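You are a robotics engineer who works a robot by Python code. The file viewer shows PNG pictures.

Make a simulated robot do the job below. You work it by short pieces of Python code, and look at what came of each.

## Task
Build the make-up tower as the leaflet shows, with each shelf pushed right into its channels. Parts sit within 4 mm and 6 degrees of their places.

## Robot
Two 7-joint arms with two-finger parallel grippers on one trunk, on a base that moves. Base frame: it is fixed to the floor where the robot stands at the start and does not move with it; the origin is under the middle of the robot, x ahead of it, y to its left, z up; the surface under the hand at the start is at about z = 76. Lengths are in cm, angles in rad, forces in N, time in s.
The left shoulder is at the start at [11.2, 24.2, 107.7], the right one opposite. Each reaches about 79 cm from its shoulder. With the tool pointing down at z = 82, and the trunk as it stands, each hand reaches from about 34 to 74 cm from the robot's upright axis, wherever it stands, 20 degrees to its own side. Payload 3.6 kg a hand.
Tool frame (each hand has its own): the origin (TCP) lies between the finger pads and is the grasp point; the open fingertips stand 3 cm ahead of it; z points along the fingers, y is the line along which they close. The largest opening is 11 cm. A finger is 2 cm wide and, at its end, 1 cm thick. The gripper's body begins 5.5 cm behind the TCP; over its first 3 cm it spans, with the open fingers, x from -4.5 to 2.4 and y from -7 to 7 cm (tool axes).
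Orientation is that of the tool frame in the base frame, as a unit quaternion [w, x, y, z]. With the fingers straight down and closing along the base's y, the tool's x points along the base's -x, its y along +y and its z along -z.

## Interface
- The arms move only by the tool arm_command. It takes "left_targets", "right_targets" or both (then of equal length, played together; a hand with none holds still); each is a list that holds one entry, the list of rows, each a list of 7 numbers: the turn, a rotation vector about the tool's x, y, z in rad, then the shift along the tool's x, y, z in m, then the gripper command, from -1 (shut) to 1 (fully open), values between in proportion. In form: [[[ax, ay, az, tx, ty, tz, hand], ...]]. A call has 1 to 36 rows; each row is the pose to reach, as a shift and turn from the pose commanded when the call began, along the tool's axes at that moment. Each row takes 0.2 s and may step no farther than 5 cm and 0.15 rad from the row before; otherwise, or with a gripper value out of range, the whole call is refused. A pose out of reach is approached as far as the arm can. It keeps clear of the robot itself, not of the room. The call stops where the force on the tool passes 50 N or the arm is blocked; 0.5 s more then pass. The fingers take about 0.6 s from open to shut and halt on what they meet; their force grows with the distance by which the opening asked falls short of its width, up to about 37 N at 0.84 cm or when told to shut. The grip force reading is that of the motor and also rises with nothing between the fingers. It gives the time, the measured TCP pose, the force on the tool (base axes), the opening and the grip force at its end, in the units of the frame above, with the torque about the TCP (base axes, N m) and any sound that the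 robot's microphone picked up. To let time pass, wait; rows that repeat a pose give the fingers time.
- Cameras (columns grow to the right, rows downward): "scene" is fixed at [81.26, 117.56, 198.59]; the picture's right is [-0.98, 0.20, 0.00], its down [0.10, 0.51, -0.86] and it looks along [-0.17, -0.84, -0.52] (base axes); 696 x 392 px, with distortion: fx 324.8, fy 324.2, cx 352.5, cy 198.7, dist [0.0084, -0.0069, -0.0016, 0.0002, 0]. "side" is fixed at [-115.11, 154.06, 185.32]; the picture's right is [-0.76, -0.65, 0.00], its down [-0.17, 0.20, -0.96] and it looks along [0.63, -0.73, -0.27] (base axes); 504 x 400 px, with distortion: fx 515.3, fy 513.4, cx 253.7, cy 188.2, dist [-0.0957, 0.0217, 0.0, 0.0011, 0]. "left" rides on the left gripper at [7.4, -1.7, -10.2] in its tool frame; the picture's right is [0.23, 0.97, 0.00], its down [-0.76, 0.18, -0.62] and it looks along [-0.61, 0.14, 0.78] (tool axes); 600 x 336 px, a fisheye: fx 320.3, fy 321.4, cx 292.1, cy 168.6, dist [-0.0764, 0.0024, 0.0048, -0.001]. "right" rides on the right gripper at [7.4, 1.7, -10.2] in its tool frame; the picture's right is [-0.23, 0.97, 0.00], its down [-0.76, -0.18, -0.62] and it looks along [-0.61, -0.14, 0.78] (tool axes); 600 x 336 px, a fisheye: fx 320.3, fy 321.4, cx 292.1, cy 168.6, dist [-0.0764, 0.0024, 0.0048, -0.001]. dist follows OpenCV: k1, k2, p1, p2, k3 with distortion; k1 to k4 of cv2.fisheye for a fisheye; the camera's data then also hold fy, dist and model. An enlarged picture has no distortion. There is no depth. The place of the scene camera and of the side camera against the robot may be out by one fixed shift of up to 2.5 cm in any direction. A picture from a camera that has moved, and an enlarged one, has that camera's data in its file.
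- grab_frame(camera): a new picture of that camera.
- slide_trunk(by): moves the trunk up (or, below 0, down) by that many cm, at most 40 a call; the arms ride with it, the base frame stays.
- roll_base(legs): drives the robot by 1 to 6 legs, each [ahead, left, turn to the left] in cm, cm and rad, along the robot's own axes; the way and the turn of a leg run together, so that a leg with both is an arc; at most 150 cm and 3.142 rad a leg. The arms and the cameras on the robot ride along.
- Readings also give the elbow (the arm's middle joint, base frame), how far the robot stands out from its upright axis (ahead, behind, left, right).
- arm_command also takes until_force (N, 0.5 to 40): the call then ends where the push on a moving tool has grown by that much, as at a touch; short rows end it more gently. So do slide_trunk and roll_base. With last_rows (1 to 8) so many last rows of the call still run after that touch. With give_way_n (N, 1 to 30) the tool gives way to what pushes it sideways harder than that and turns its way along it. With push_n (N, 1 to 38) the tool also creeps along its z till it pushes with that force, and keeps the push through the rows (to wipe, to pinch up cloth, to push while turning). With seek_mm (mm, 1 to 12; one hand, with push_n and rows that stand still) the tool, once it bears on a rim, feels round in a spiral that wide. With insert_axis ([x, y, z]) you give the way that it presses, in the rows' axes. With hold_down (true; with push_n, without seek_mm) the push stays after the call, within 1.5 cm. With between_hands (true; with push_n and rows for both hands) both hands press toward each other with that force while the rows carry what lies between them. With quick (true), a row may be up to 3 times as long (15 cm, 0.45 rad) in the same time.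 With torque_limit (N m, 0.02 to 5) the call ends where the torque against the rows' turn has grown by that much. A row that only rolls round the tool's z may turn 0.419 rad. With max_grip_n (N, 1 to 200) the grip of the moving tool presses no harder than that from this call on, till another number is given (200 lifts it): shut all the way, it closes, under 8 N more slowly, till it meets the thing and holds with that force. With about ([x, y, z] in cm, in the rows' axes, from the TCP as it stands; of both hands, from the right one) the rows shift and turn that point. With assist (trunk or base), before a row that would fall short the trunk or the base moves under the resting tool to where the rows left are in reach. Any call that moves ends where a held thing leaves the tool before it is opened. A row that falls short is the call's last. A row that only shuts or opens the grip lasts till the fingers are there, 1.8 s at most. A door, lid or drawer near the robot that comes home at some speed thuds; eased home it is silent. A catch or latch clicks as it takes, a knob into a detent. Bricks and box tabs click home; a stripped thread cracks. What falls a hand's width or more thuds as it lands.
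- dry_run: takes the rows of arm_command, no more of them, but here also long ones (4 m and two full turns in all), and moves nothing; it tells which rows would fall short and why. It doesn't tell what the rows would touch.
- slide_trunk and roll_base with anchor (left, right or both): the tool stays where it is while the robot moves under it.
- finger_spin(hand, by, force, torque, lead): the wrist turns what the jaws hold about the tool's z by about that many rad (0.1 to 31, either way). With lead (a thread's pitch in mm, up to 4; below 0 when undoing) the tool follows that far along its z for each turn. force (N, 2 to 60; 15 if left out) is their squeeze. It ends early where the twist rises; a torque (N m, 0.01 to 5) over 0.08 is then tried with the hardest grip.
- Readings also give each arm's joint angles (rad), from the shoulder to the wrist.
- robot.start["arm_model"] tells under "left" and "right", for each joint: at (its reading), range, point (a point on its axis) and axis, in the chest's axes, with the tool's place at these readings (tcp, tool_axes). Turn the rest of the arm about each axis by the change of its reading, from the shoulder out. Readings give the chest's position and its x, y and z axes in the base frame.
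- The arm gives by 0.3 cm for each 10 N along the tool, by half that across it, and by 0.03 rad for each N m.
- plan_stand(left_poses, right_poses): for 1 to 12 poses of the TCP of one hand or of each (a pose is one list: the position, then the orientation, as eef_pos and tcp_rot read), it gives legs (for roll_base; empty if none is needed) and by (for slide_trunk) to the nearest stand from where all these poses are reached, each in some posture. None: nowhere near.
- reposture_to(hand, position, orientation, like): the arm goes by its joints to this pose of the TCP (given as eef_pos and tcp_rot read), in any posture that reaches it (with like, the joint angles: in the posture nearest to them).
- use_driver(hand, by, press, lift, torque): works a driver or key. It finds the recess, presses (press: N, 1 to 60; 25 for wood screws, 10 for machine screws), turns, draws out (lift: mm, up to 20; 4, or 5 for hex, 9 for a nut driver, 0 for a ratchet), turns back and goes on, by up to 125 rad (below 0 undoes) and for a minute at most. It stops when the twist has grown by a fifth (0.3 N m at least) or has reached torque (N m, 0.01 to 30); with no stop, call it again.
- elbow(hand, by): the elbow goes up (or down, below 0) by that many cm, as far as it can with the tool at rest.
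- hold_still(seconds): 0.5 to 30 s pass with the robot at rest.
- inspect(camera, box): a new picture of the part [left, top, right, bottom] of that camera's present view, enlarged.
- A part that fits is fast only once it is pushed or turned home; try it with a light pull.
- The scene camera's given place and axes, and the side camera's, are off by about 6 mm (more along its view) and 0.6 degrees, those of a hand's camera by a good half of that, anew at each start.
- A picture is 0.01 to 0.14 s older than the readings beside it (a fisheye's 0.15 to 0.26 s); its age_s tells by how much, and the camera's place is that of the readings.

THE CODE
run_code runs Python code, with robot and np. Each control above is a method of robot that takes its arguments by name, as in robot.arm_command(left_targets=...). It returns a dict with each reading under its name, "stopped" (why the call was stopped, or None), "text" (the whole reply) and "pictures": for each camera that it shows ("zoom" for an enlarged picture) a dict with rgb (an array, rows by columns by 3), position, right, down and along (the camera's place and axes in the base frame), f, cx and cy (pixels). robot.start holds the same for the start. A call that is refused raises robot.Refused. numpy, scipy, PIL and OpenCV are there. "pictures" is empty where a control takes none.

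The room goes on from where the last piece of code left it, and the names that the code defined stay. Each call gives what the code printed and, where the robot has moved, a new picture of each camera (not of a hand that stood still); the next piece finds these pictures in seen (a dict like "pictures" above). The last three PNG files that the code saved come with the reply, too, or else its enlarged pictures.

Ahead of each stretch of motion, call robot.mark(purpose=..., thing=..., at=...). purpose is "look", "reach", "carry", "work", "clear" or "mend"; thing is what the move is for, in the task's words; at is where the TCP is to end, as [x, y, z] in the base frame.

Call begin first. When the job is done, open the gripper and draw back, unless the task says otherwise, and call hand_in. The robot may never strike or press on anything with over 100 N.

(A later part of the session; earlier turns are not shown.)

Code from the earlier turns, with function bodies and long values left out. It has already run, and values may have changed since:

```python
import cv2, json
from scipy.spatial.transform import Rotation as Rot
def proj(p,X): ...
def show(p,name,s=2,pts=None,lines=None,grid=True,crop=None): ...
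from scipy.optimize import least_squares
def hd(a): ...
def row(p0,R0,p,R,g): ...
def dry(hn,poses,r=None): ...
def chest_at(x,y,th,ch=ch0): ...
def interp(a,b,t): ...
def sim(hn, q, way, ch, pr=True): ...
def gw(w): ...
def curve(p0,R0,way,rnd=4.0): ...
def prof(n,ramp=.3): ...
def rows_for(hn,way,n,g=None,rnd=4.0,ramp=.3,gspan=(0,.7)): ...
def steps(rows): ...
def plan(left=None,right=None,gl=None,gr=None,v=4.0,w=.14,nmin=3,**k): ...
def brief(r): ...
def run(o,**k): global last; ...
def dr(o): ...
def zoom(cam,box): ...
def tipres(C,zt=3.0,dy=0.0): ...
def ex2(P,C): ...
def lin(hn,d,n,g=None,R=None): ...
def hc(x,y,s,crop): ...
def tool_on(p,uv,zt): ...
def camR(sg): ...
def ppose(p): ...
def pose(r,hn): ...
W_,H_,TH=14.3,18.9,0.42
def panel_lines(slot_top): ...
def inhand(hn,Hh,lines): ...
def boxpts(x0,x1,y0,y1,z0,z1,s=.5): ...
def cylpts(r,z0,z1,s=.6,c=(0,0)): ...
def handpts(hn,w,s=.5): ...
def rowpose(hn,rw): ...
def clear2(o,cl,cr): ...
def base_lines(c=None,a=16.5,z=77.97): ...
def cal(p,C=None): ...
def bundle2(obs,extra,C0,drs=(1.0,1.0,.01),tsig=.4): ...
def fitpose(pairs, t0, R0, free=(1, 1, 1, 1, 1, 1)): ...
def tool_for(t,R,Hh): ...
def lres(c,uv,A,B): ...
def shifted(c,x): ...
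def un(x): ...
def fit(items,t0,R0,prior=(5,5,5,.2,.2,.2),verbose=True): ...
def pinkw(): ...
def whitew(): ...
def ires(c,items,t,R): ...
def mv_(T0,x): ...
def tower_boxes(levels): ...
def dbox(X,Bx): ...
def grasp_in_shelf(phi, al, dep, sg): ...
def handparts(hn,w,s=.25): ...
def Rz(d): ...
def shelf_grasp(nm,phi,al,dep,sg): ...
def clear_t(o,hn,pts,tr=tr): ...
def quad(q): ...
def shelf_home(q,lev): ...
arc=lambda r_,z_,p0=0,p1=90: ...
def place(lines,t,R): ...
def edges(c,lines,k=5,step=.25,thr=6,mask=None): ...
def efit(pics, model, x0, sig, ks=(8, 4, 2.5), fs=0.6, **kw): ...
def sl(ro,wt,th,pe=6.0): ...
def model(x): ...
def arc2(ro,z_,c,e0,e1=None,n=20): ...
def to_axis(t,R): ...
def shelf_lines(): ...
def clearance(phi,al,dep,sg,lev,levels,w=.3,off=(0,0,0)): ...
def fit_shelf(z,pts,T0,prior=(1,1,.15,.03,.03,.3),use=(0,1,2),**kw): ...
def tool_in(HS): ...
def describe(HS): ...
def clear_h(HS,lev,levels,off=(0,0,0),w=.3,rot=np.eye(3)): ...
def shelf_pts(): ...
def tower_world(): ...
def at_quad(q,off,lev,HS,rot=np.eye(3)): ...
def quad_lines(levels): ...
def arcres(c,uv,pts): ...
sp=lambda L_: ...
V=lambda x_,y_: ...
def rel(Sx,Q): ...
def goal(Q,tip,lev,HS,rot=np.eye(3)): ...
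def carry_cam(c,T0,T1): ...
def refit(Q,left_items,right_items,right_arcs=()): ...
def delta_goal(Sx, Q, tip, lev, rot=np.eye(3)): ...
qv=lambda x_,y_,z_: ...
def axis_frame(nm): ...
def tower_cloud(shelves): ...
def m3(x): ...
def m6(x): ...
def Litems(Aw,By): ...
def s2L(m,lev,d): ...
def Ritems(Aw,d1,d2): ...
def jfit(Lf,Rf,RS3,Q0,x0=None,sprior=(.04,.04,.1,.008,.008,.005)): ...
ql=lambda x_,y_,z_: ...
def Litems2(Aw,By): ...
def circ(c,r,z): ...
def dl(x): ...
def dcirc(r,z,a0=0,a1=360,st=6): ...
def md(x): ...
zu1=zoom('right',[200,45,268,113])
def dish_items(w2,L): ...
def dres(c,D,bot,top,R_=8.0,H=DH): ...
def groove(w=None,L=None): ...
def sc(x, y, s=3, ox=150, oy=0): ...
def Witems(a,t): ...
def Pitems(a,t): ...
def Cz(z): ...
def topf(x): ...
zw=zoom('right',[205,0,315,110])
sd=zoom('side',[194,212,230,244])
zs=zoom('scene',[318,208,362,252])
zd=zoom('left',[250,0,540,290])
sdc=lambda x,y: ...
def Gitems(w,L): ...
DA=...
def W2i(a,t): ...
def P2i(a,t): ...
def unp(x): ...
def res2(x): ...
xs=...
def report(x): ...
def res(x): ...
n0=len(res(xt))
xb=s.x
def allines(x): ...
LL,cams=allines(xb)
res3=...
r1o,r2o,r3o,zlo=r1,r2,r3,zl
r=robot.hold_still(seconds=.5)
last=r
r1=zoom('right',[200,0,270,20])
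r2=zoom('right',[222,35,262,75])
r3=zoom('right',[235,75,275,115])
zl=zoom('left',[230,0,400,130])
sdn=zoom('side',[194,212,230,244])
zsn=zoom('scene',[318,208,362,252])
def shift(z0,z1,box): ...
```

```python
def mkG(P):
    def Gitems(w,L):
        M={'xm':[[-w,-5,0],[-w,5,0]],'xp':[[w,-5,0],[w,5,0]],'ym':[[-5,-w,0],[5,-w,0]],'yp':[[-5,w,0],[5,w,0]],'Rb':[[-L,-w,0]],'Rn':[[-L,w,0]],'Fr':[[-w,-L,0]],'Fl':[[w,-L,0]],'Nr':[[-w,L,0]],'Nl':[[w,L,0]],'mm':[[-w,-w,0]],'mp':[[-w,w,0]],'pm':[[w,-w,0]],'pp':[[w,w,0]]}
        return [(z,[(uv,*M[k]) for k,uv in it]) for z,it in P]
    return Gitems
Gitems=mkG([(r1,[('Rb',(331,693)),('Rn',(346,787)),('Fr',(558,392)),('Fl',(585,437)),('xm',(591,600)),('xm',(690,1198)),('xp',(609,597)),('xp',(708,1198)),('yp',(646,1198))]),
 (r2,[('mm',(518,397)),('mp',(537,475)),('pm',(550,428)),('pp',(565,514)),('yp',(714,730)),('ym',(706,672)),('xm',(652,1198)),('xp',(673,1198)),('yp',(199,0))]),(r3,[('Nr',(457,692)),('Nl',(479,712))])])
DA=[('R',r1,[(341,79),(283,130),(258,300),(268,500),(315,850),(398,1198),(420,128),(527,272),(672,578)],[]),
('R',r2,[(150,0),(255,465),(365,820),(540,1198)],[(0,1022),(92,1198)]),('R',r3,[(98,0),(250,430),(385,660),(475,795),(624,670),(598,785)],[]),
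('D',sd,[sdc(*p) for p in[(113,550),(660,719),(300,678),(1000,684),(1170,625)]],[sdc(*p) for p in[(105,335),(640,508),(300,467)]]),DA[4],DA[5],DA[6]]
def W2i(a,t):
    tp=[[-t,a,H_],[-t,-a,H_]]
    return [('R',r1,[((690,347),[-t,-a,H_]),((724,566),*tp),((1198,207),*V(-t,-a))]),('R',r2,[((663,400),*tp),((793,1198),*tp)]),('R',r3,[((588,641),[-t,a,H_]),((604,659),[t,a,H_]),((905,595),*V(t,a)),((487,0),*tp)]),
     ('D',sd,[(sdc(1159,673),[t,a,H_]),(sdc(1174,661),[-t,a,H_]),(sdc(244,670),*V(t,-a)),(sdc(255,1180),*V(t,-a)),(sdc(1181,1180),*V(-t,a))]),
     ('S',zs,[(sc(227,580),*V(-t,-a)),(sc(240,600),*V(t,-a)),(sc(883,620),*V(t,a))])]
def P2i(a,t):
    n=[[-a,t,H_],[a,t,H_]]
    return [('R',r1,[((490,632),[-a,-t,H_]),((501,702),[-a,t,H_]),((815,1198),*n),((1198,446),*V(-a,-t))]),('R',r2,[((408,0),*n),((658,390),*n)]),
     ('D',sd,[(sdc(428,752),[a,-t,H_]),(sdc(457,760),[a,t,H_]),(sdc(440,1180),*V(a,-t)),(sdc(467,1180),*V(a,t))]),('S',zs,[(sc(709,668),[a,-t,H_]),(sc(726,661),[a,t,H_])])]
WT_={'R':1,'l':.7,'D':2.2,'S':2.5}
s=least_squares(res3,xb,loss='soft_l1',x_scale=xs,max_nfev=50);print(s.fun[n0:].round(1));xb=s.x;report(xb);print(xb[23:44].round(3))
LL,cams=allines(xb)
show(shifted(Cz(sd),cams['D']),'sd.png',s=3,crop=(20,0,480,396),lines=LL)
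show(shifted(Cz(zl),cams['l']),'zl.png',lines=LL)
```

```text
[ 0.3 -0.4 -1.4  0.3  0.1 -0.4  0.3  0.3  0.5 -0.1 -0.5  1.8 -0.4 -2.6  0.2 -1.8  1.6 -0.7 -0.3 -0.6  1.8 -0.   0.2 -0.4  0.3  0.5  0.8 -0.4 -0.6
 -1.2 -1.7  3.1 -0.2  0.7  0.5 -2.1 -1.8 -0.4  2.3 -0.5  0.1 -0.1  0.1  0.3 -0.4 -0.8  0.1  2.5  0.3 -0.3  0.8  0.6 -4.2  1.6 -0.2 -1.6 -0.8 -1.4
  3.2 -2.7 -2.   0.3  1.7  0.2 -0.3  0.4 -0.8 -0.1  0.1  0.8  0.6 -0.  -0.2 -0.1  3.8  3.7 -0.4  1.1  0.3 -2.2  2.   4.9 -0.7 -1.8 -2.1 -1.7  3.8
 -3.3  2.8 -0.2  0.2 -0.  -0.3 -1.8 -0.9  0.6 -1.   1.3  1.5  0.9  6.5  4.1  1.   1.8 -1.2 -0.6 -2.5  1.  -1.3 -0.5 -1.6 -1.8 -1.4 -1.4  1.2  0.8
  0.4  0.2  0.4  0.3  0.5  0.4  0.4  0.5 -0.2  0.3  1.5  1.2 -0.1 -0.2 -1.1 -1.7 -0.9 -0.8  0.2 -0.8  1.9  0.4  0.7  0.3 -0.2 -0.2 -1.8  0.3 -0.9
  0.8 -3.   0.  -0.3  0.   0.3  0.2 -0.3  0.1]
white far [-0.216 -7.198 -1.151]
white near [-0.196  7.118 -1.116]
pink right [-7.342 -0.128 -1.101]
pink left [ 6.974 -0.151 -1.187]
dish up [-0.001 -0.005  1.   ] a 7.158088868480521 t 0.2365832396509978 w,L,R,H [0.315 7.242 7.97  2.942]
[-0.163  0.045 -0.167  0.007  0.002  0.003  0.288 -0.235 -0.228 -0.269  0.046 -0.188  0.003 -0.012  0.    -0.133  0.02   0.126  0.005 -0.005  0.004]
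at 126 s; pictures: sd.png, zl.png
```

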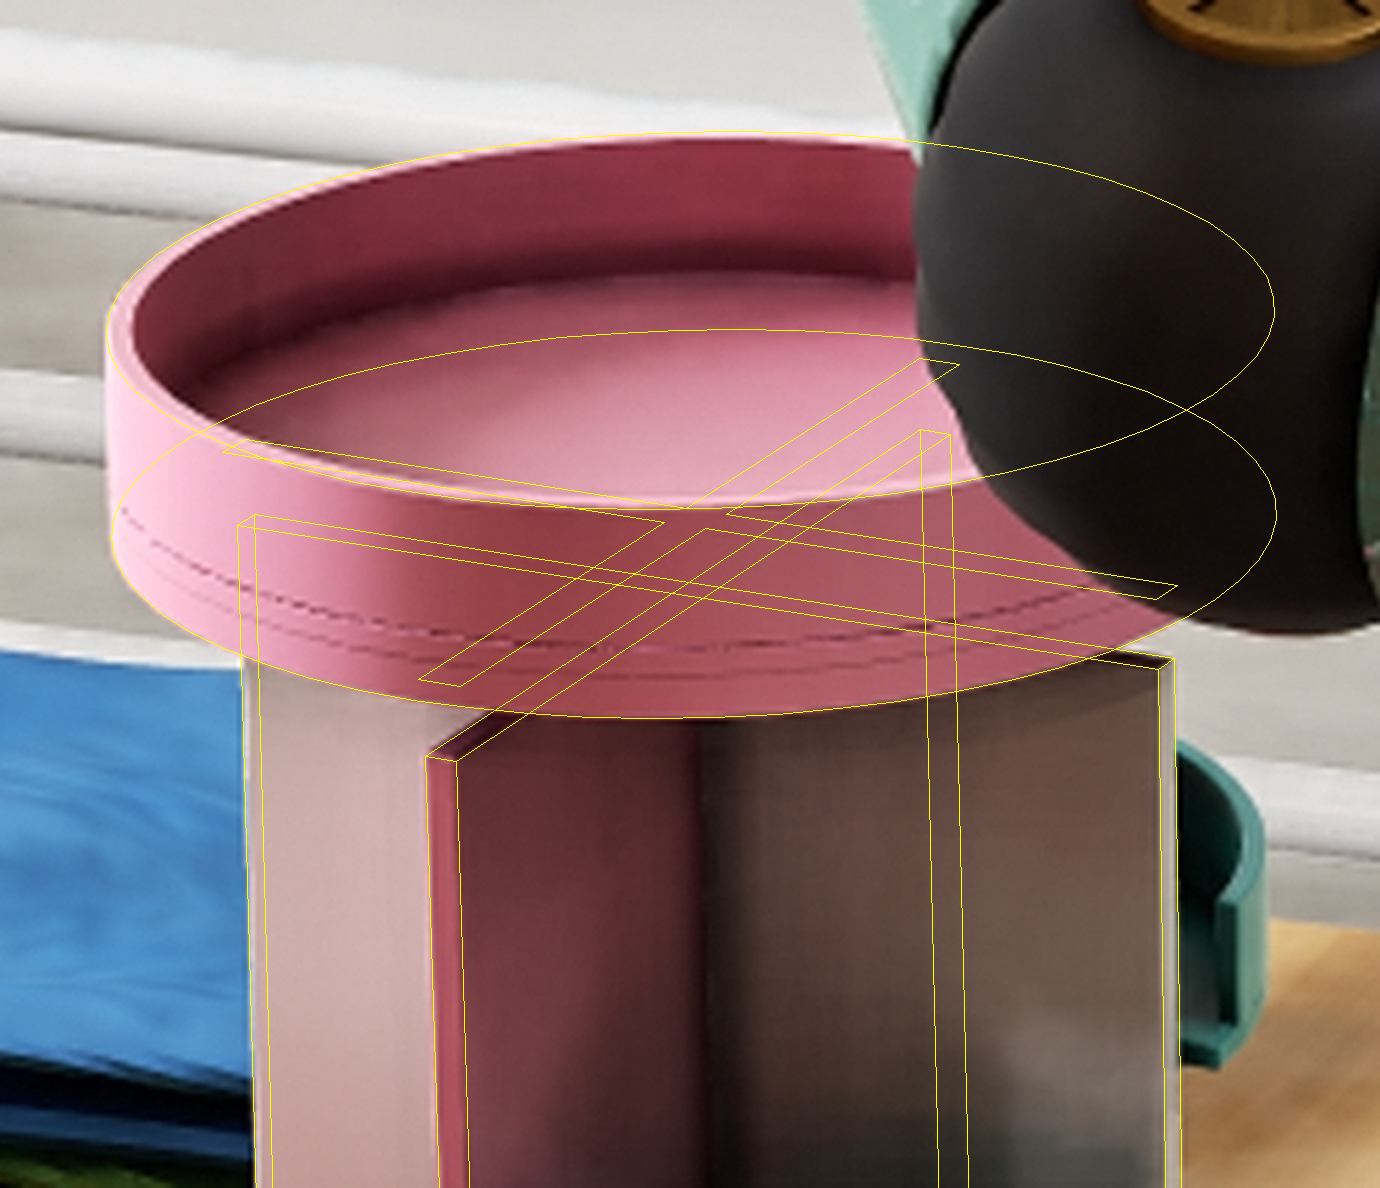

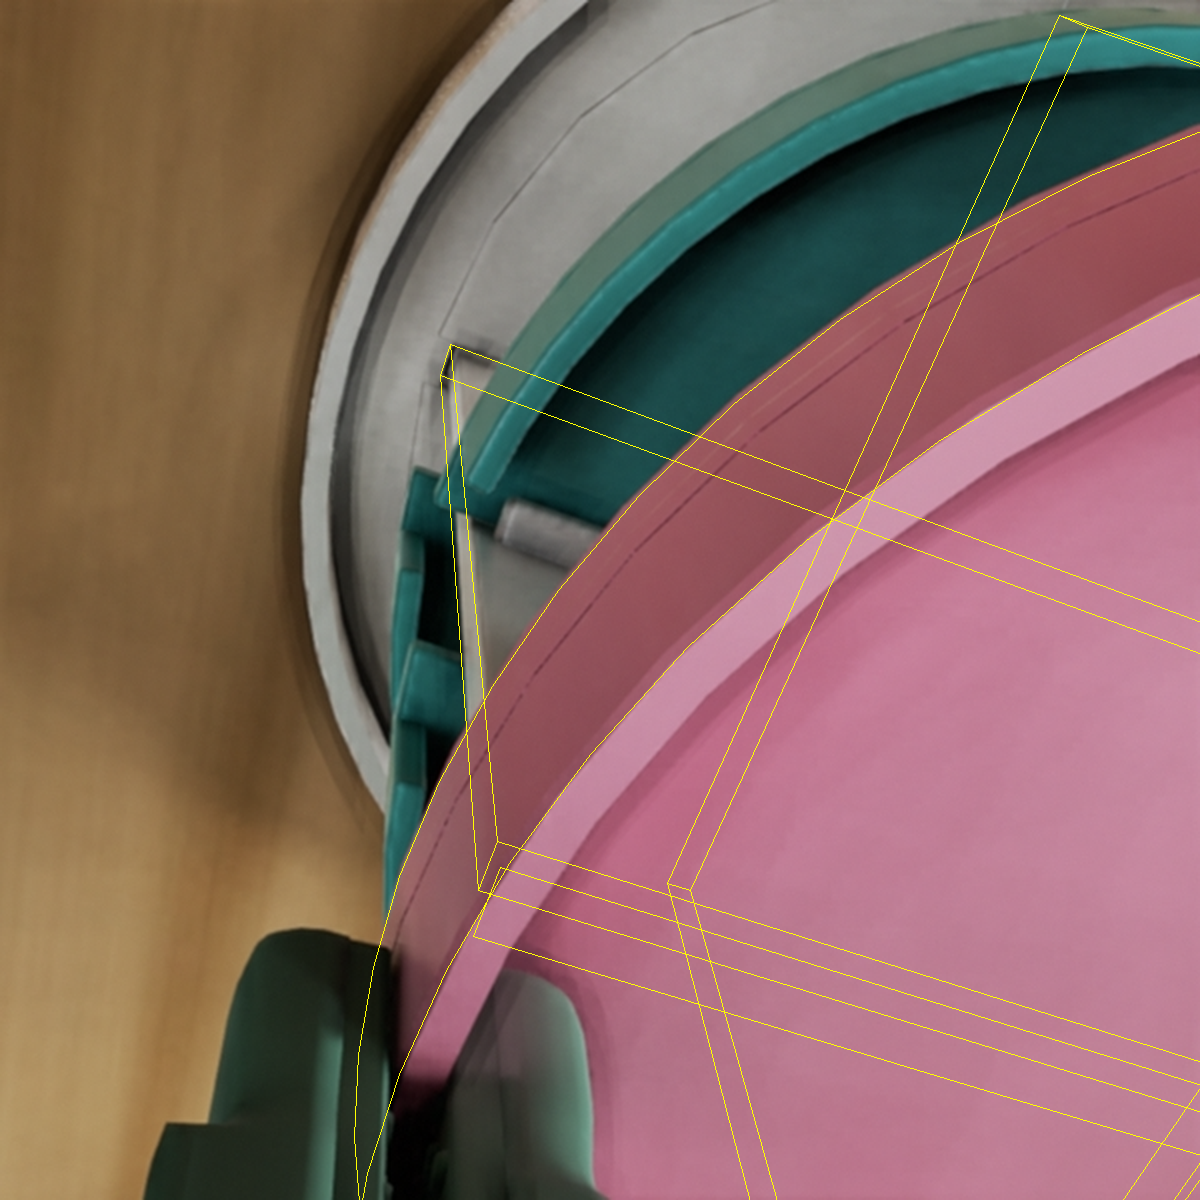

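```python
Wp,Pp,D,cams=unp(xb)
pl,Rl=pose(last,'left')
dD=np.array([-.198,-.095,0]);d=D[1]@dD+[0,0,-.93]
Rn=Rot.from_rotvec(D[1]@[-.002,.002,-.0015]).as_matrix()
cp=D[0];pt=cp+Rn@(pl-cp)+d
robot.mark(purpose='carry',thing='top dish',at=list(pt))
r=run({'left_targets':[[row(pl,Rl,*interp((pl,Rl),(pt,Rn@Rl),s_),-1) for s_ in(.35,.7,.93,1,1)]]})
r1=zoom('right',[200,0,270,20]);show(r1,'r1.png')
r2=zoom('right',[222,35,262,75]);show(r2,'r2.png')
r3=zoom('right',[235,75,275,115]);show(r3,'r3.png')
zlb=zoom('left',[230,0,400,130]);sdb=zoom('side',[194,212,230,244]);zsb=zoom('scene',[318,208,362,252])
print('side dish',shift(sdn,sdb,(40,30,300,210)),'scene dish',shift(zsn,zsb,(190,10,400,190)))
```

```text
t 127.1 stopped None
left [52.85, -23.79, 99.93] [0.005, 0.558, 0.83, 0.002] F [0.0, 0.7, -0.9] T [-0.03, 0.09, -0.01] w 0.29 gf 36.9 q [1.89, 0.187, -1.267, 1.372, 2.471, -2.407, 0.627] elb [33.46, -4.07, 110.06]
right [49.67, -45.3, 90.03] [-0.688, 0.689, -0.16, 0.161] F [-0.4, 0.0, -0.3] T [-0.01, 0.01, -0.03] w 2.58 gf 0.1 q [0.007, 0.592, -0.028, 2.351, -1.894, 0.604, 0.693] elb [19.98, -80.18, 81.48]
left joints allow a turn about the tool's z of: [3.84, -3.142] | robot x, y, heading: [0.99, -42.62, 0.296] | chest position: [9.75, -39.87, 107.93]
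side dish (array([ 2.11, 18.3 ], dtype=float32), 0.961) scene dish (array([-1.98,  9.63], dtype=float32), 0.946)
at 127 s; pictures: scene, left, side, r1.png, r2.png, r3.png
```

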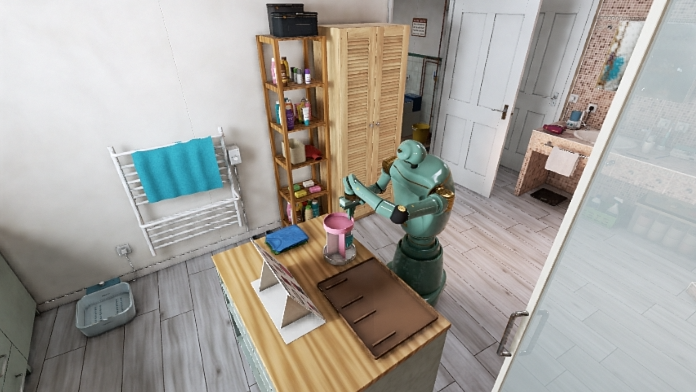

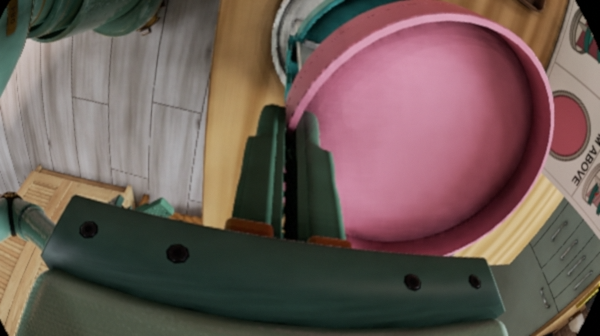

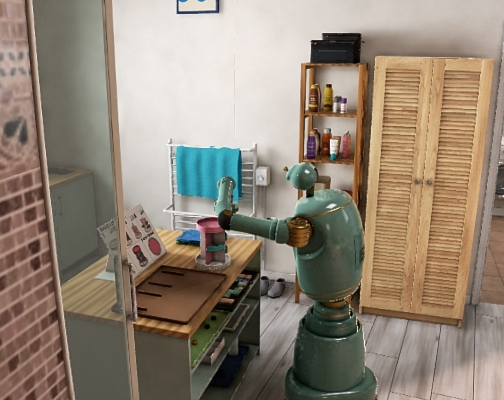

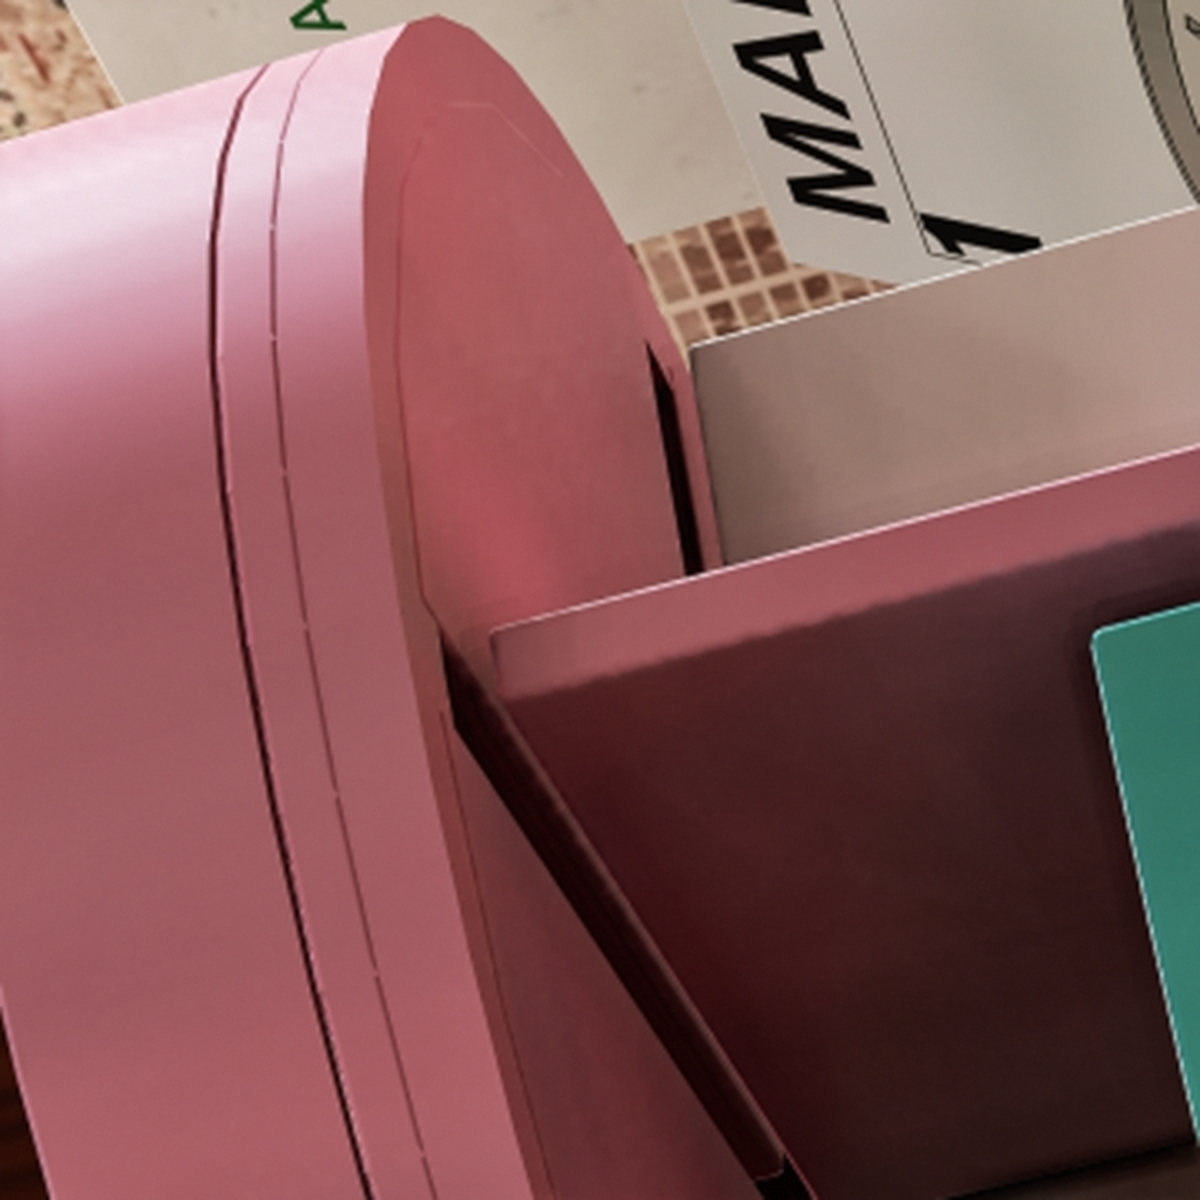

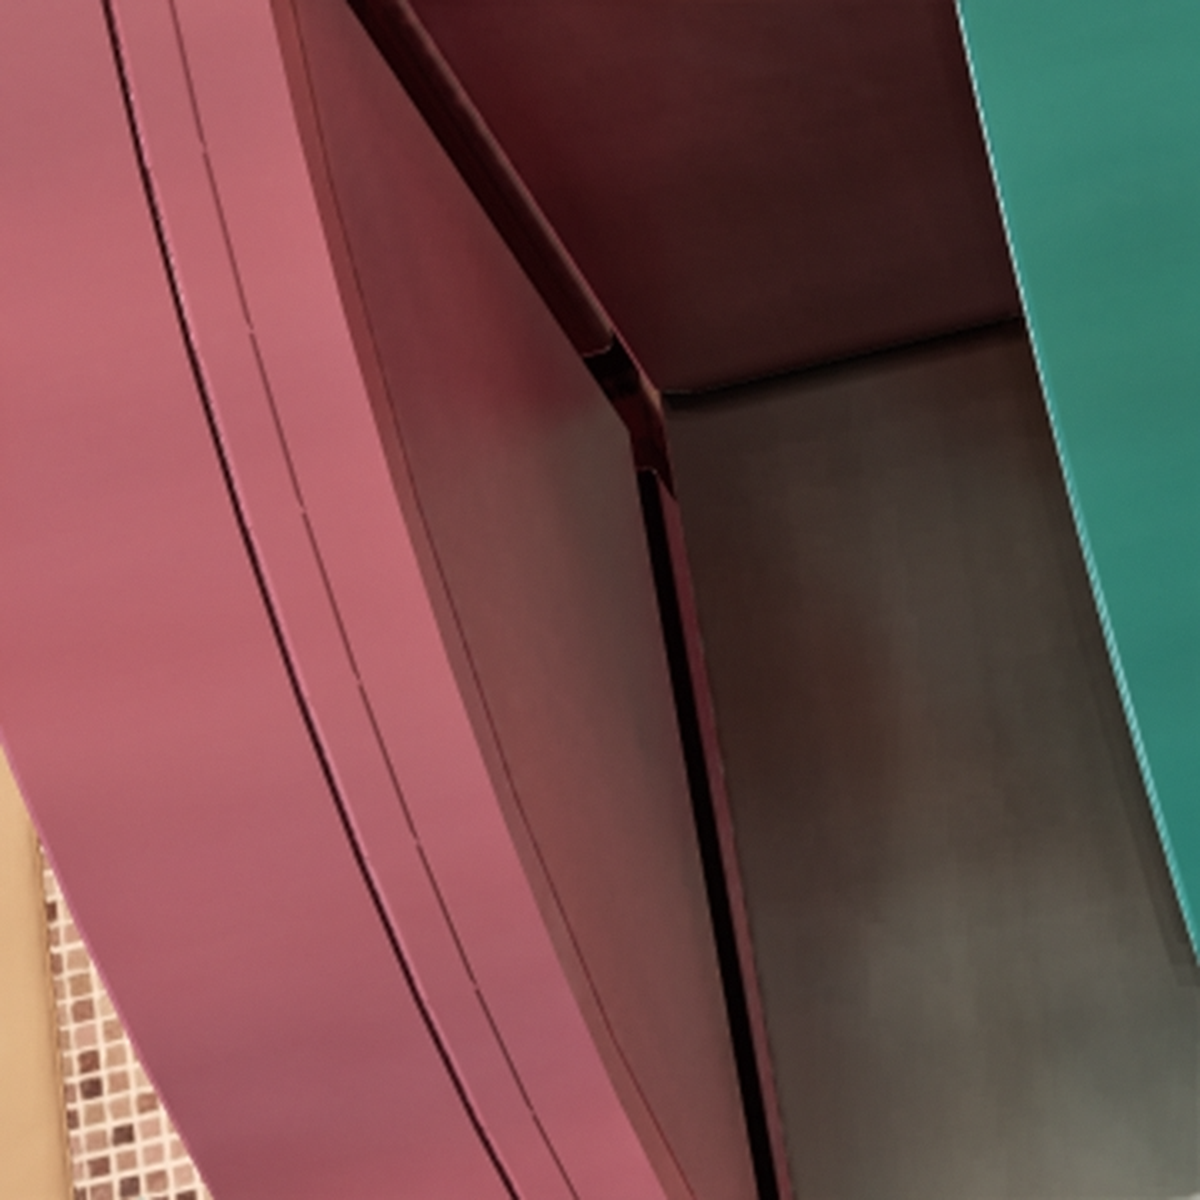

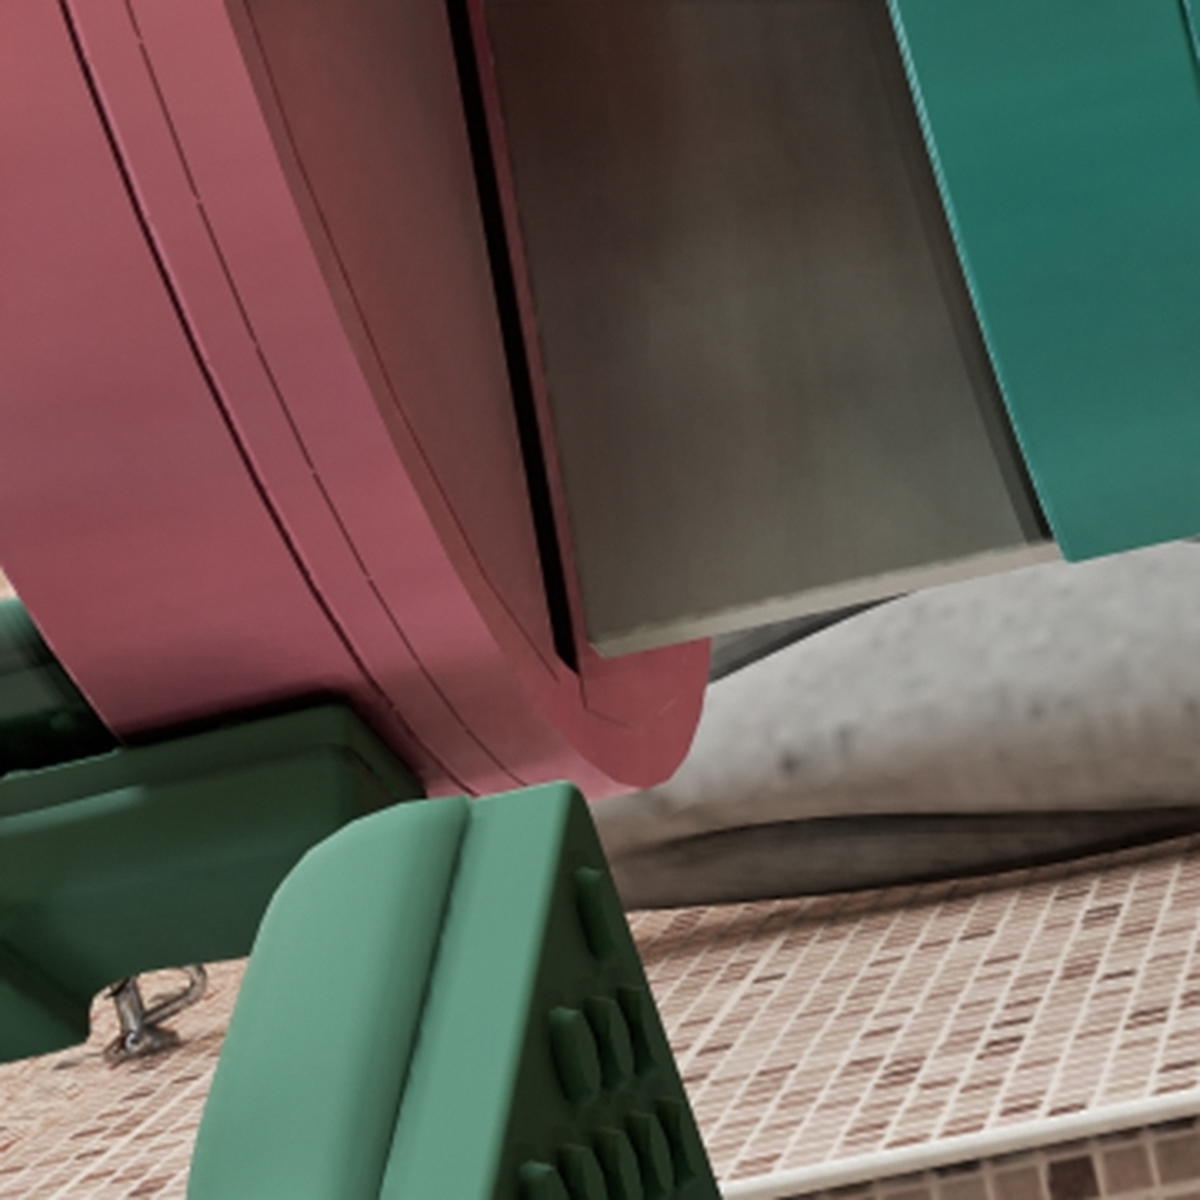

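```python
Wp,Pp,Dprev,cams=unp(xb)
cR0=shifted(Cz(DA[0][1]),cams['R'])
def asR(z):
    c=dict(cal(z))
    for k in('position','right','down','along'):c[k]=cR0[k]
    return c
cD=shifted(Cz(sd),cams['D']);cS=shifted(Cz(zs),cams['S'])
def withimg(c,z): q=dict(c);q['rgb']=z['rgb'];return q
def rim_pts(kind):
    R_,Hh=xb[46:48];L=[]
    if kind=='D': # angles in the dish frame
        L=[dcirc(R_,0,-50,75,5),dcirc(R_,Hh,-90,-50,5),np.array([hd(-61)*R_+[0,0,.3],hd(-61)*R_+[0,0,Hh-.3]])]
    else:
        L=[dcirc(R_,0,-105,55,5),dcirc(R_,Hh,175,250,5),np.array([hd(-115)*R_+[0,0,.3],hd(-115)*R_+[0,0,Hh-.3]]),np.array([hd(65)*R_+[0,0,.3],hd(65)*R_+[0,0,Hh-.3]])]
    return L
def eres(c,L,D,E): 
    m=place(L,*D);X=np.array([m[li][si]*(1-t)+m[li][si+1]*t for li,si,t,_,_ in E]);return ((proj(c,X)-np.array([i[3] for i in E]))*np.array([i[4] for i in E])).sum(1)
def dishfit(GP,AR,sdz,zsz,Dinit):
    Gi=mkG(GP)(xb[44],xb[45]);x=np.zeros(6)
    ref={}
    for k,c,z0 in(('D',cD,sdn),('S',cS,zsn)):
        L=rim_pts(k);E=edges(withimg(c,z0),place(L,*Dprev),4);e=eres(c,L,Dprev,E);ref[k]={i:np.median([v for v,q in zip(e,E) if q[0]==i]) for i in range(len(L))}
    for it in range(3):
        Dn=mv_(Dinit,x);ES={k:edges(withimg(c,z),place(rim_pts(k),*Dn),4) for k,c,z in(('D',cD,sdz),('S',cS,zsz))}
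        def rs(y):
            D=mv_(Dinit,y);r=[]
            for z,i_ in Gi:r+=ires(asR(z),i_,*D)
            for z,b_,t_ in AR:r+=list(.5*np.array(dres(asR(z),D,b_,t_,xb[46],xb[47])))
            if it:
                for k,c in(('D',cD),('S',cS)): r+=list(1.2*(eres(c,rim_pts(k),D,ES[k])-np.array([ref[k].get(q[0],0) for q in ES[k]])))
            return np.array(r+list(y/[.2,.2,.2,.01,.01,.01]))
        s=least_squares(rs,x,loss='soft_l1',x_scale=[.1]*3+[.003]*3);x=s.x;D=mv_(Dinit,x)
        print('pass',it,'med',np.median(abs(s.fun)).round(2),x.round(3))
        for nm,F,e in(('white far',Wp,[0,-xb[12],H_]),('white near',Wp,[0,xb[12],H_]),('pink right',Pp,[-xb[12],0,H_]),('pink left',Pp,[xb[12],0,H_])):print('  ',nm,((F[0]+F[1]@e-D[0])@D[1]).round(3))
    print(s.fun[:30].round(1),ref);return D
GP=[(r1,[('Rb',(441,631)),('Rn',(455,726)),('Fr',(646,340)),('Fl',(673,385)),('xm',(686,576)),('xp',(703,572)),('yp',(763,1198))]),
(r2,[('mm',(612,346)),('mp',(630,428)),('pp',(657,469)),('xm',(760,1198)),('xp',(780,1198)),('yp',(346,0))]),(r3,[('Nr',(557,657)),('Nl',(579,676))])]
AR=[(r1,[(437,14),(392,45),(365,190),(370,380),(425,750),(530,1198),(515,78),(628,243)],[]),(r2,[(270,0),(370,410),(485,790),(665,1198)],[(0,735),(213,1198)]),(r3,[(222,0),(365,385),(490,625),(590,757),(645,789),(703,700)],[(0,567),(122,742)])]
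Db=dishfit(GP,AR,sdb,zsb,(Dprev[0]+d,Rn@Dprev[1]))
LL2=place(groove(xb[44],xb[45])+rim_pts('D'),*Db);show(withimg(cD,sdb),'sd.png',s=3,crop=(20,0,480,396),lines=LL2)
show(withimg(cS,zsb),'zs0.png',s=3,crop=(150,0,550,390),lines=place(rim_pts('S'),*Db))
```

```text
pass 0 med 0.34 [-0.041 -0.067  0.067 -0.003 -0.002  0.   ]
   white far [ 0.05  -7.162 -0.313]
   white near [ 0.051  7.154 -0.229]
   pink right [-7.086 -0.101 -0.278]
   pink left [ 7.23  -0.106 -0.284]
pass 1 med 0.45 [-0.021 -0.067  0.058 -0.004 -0.    -0.003]
   white far [ 0.078 -7.144 -0.288]
   white near [ 0.034  7.172 -0.236]
   pink right [-7.08  -0.106 -0.27 ]
   pink left [ 7.236 -0.065 -0.274]
pass 2 med 0.38 [-0.02  -0.067  0.057 -0.004 -0.    -0.003]
   white far [ 0.079 -7.142 -0.287]
   white near [ 0.033  7.174 -0.235]
   pink right [-7.08  -0.105 -0.27 ]
   pink left [ 7.236 -0.063 -0.272]
[-0.6 -0.1  0.2  0.4  0.5 -4.6  0.6 -0.7  1.1  1.4  1.9  2.2  0.6 -0.3 -1.5 -1.4 -3.3 -0.3 -1.   0.8 -0.3 -2.1 -0.1 -0.5 -0.6 -0.  -0.1  0.4  0.4
  0.8] {'D': {0: np.float64(0.2499999999709162), 1: np.float64(-1.2499999995628257), 2: np.float64(1.4999999999444968)}, 'S': {0: np.float64(-0.24999999995841185), 1: np.float64(-0.2499999999527916), 2: np.float64(0.9999999999383277), 3: np.float64(-0.7499999999535889)}}
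at 127 s; pictures: sd.png, zs0.png
```

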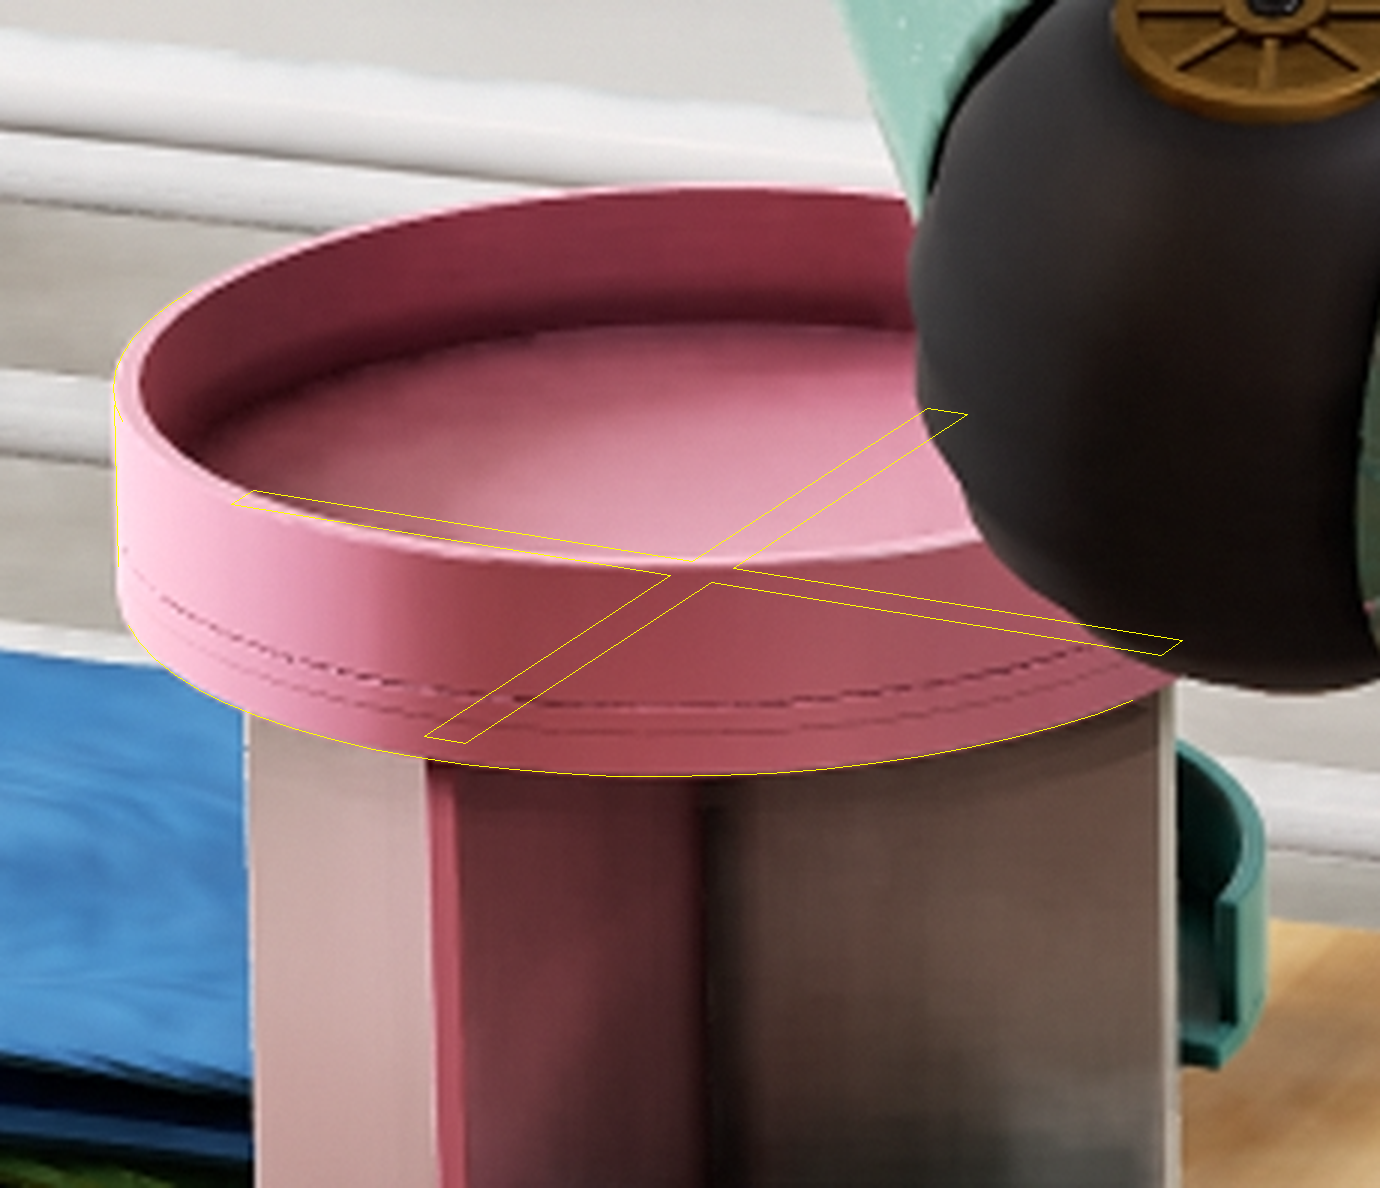

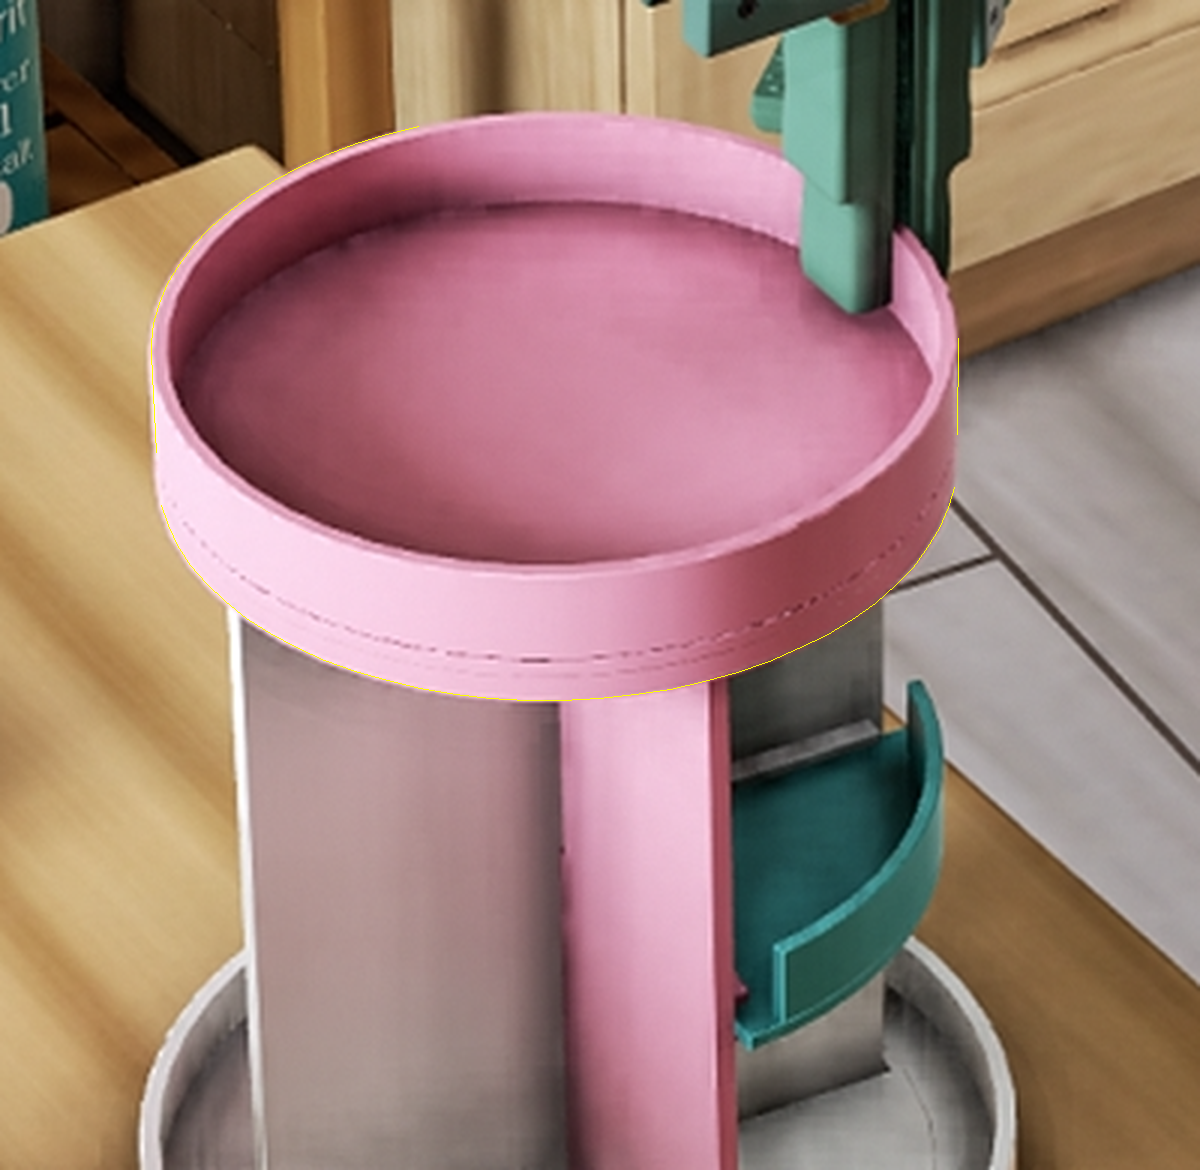

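```python
pl,Rl=pose(last,'left')
lat=Db[1]@[.062,-.04,0]
zz=[-.08,-.18,-.28,-.38,-.5,-.62,-.74,-.84,-.84]
robot.mark(purpose='carry',thing='top dish onto the panels',at=list(pl+lat+[0,0,zz[-1]]))
r=run({'left_targets':[[row(pl,Rl,pl+lat+[0,0,z_],Rl,-1) for z_ in zz]]},until_force=4)
r1=zoom('right',[200,0,270,20]);show(r1,'r1.png')
r2=zoom('right',[222,35,262,75]);show(r2,'r2.png')
r3=zoom('right',[235,75,275,115]);show(r3,'r3.png')
```

```text
t 129.4 stopped None
left [52.96, -23.69, 99.1] [0.004, 0.557, 0.83, 0.003] F [-0.8, -0.3, 1.9] T [-0.03, 0.13, -0.02] w 0.29 gf 36.9 q [1.871, 0.192, -1.265, 1.382, 2.447, -2.398, 0.62] elb [33.1, -4.13, 109.49]
right [49.65, -45.3, 90.04] [-0.688, 0.689, -0.16, 0.161] F [-0.5, -0.6, -0.1] T [0.0, -0.01, -0.02] w 2.58 gf 0.1 q [0.007, 0.592, -0.028, 2.349, -1.894, 0.604, 0.693] elb [19.98, -80.18, 81.48]
left joints allow a turn about the tool's z of: [3.84, -3.142] | robot x, y, heading: [0.99, -42.62, 0.296] | chest position: [9.72, -39.87, 107.93]
at 129 s; pictures: scene, left, side, r1.png, r2.png, r3.png
```

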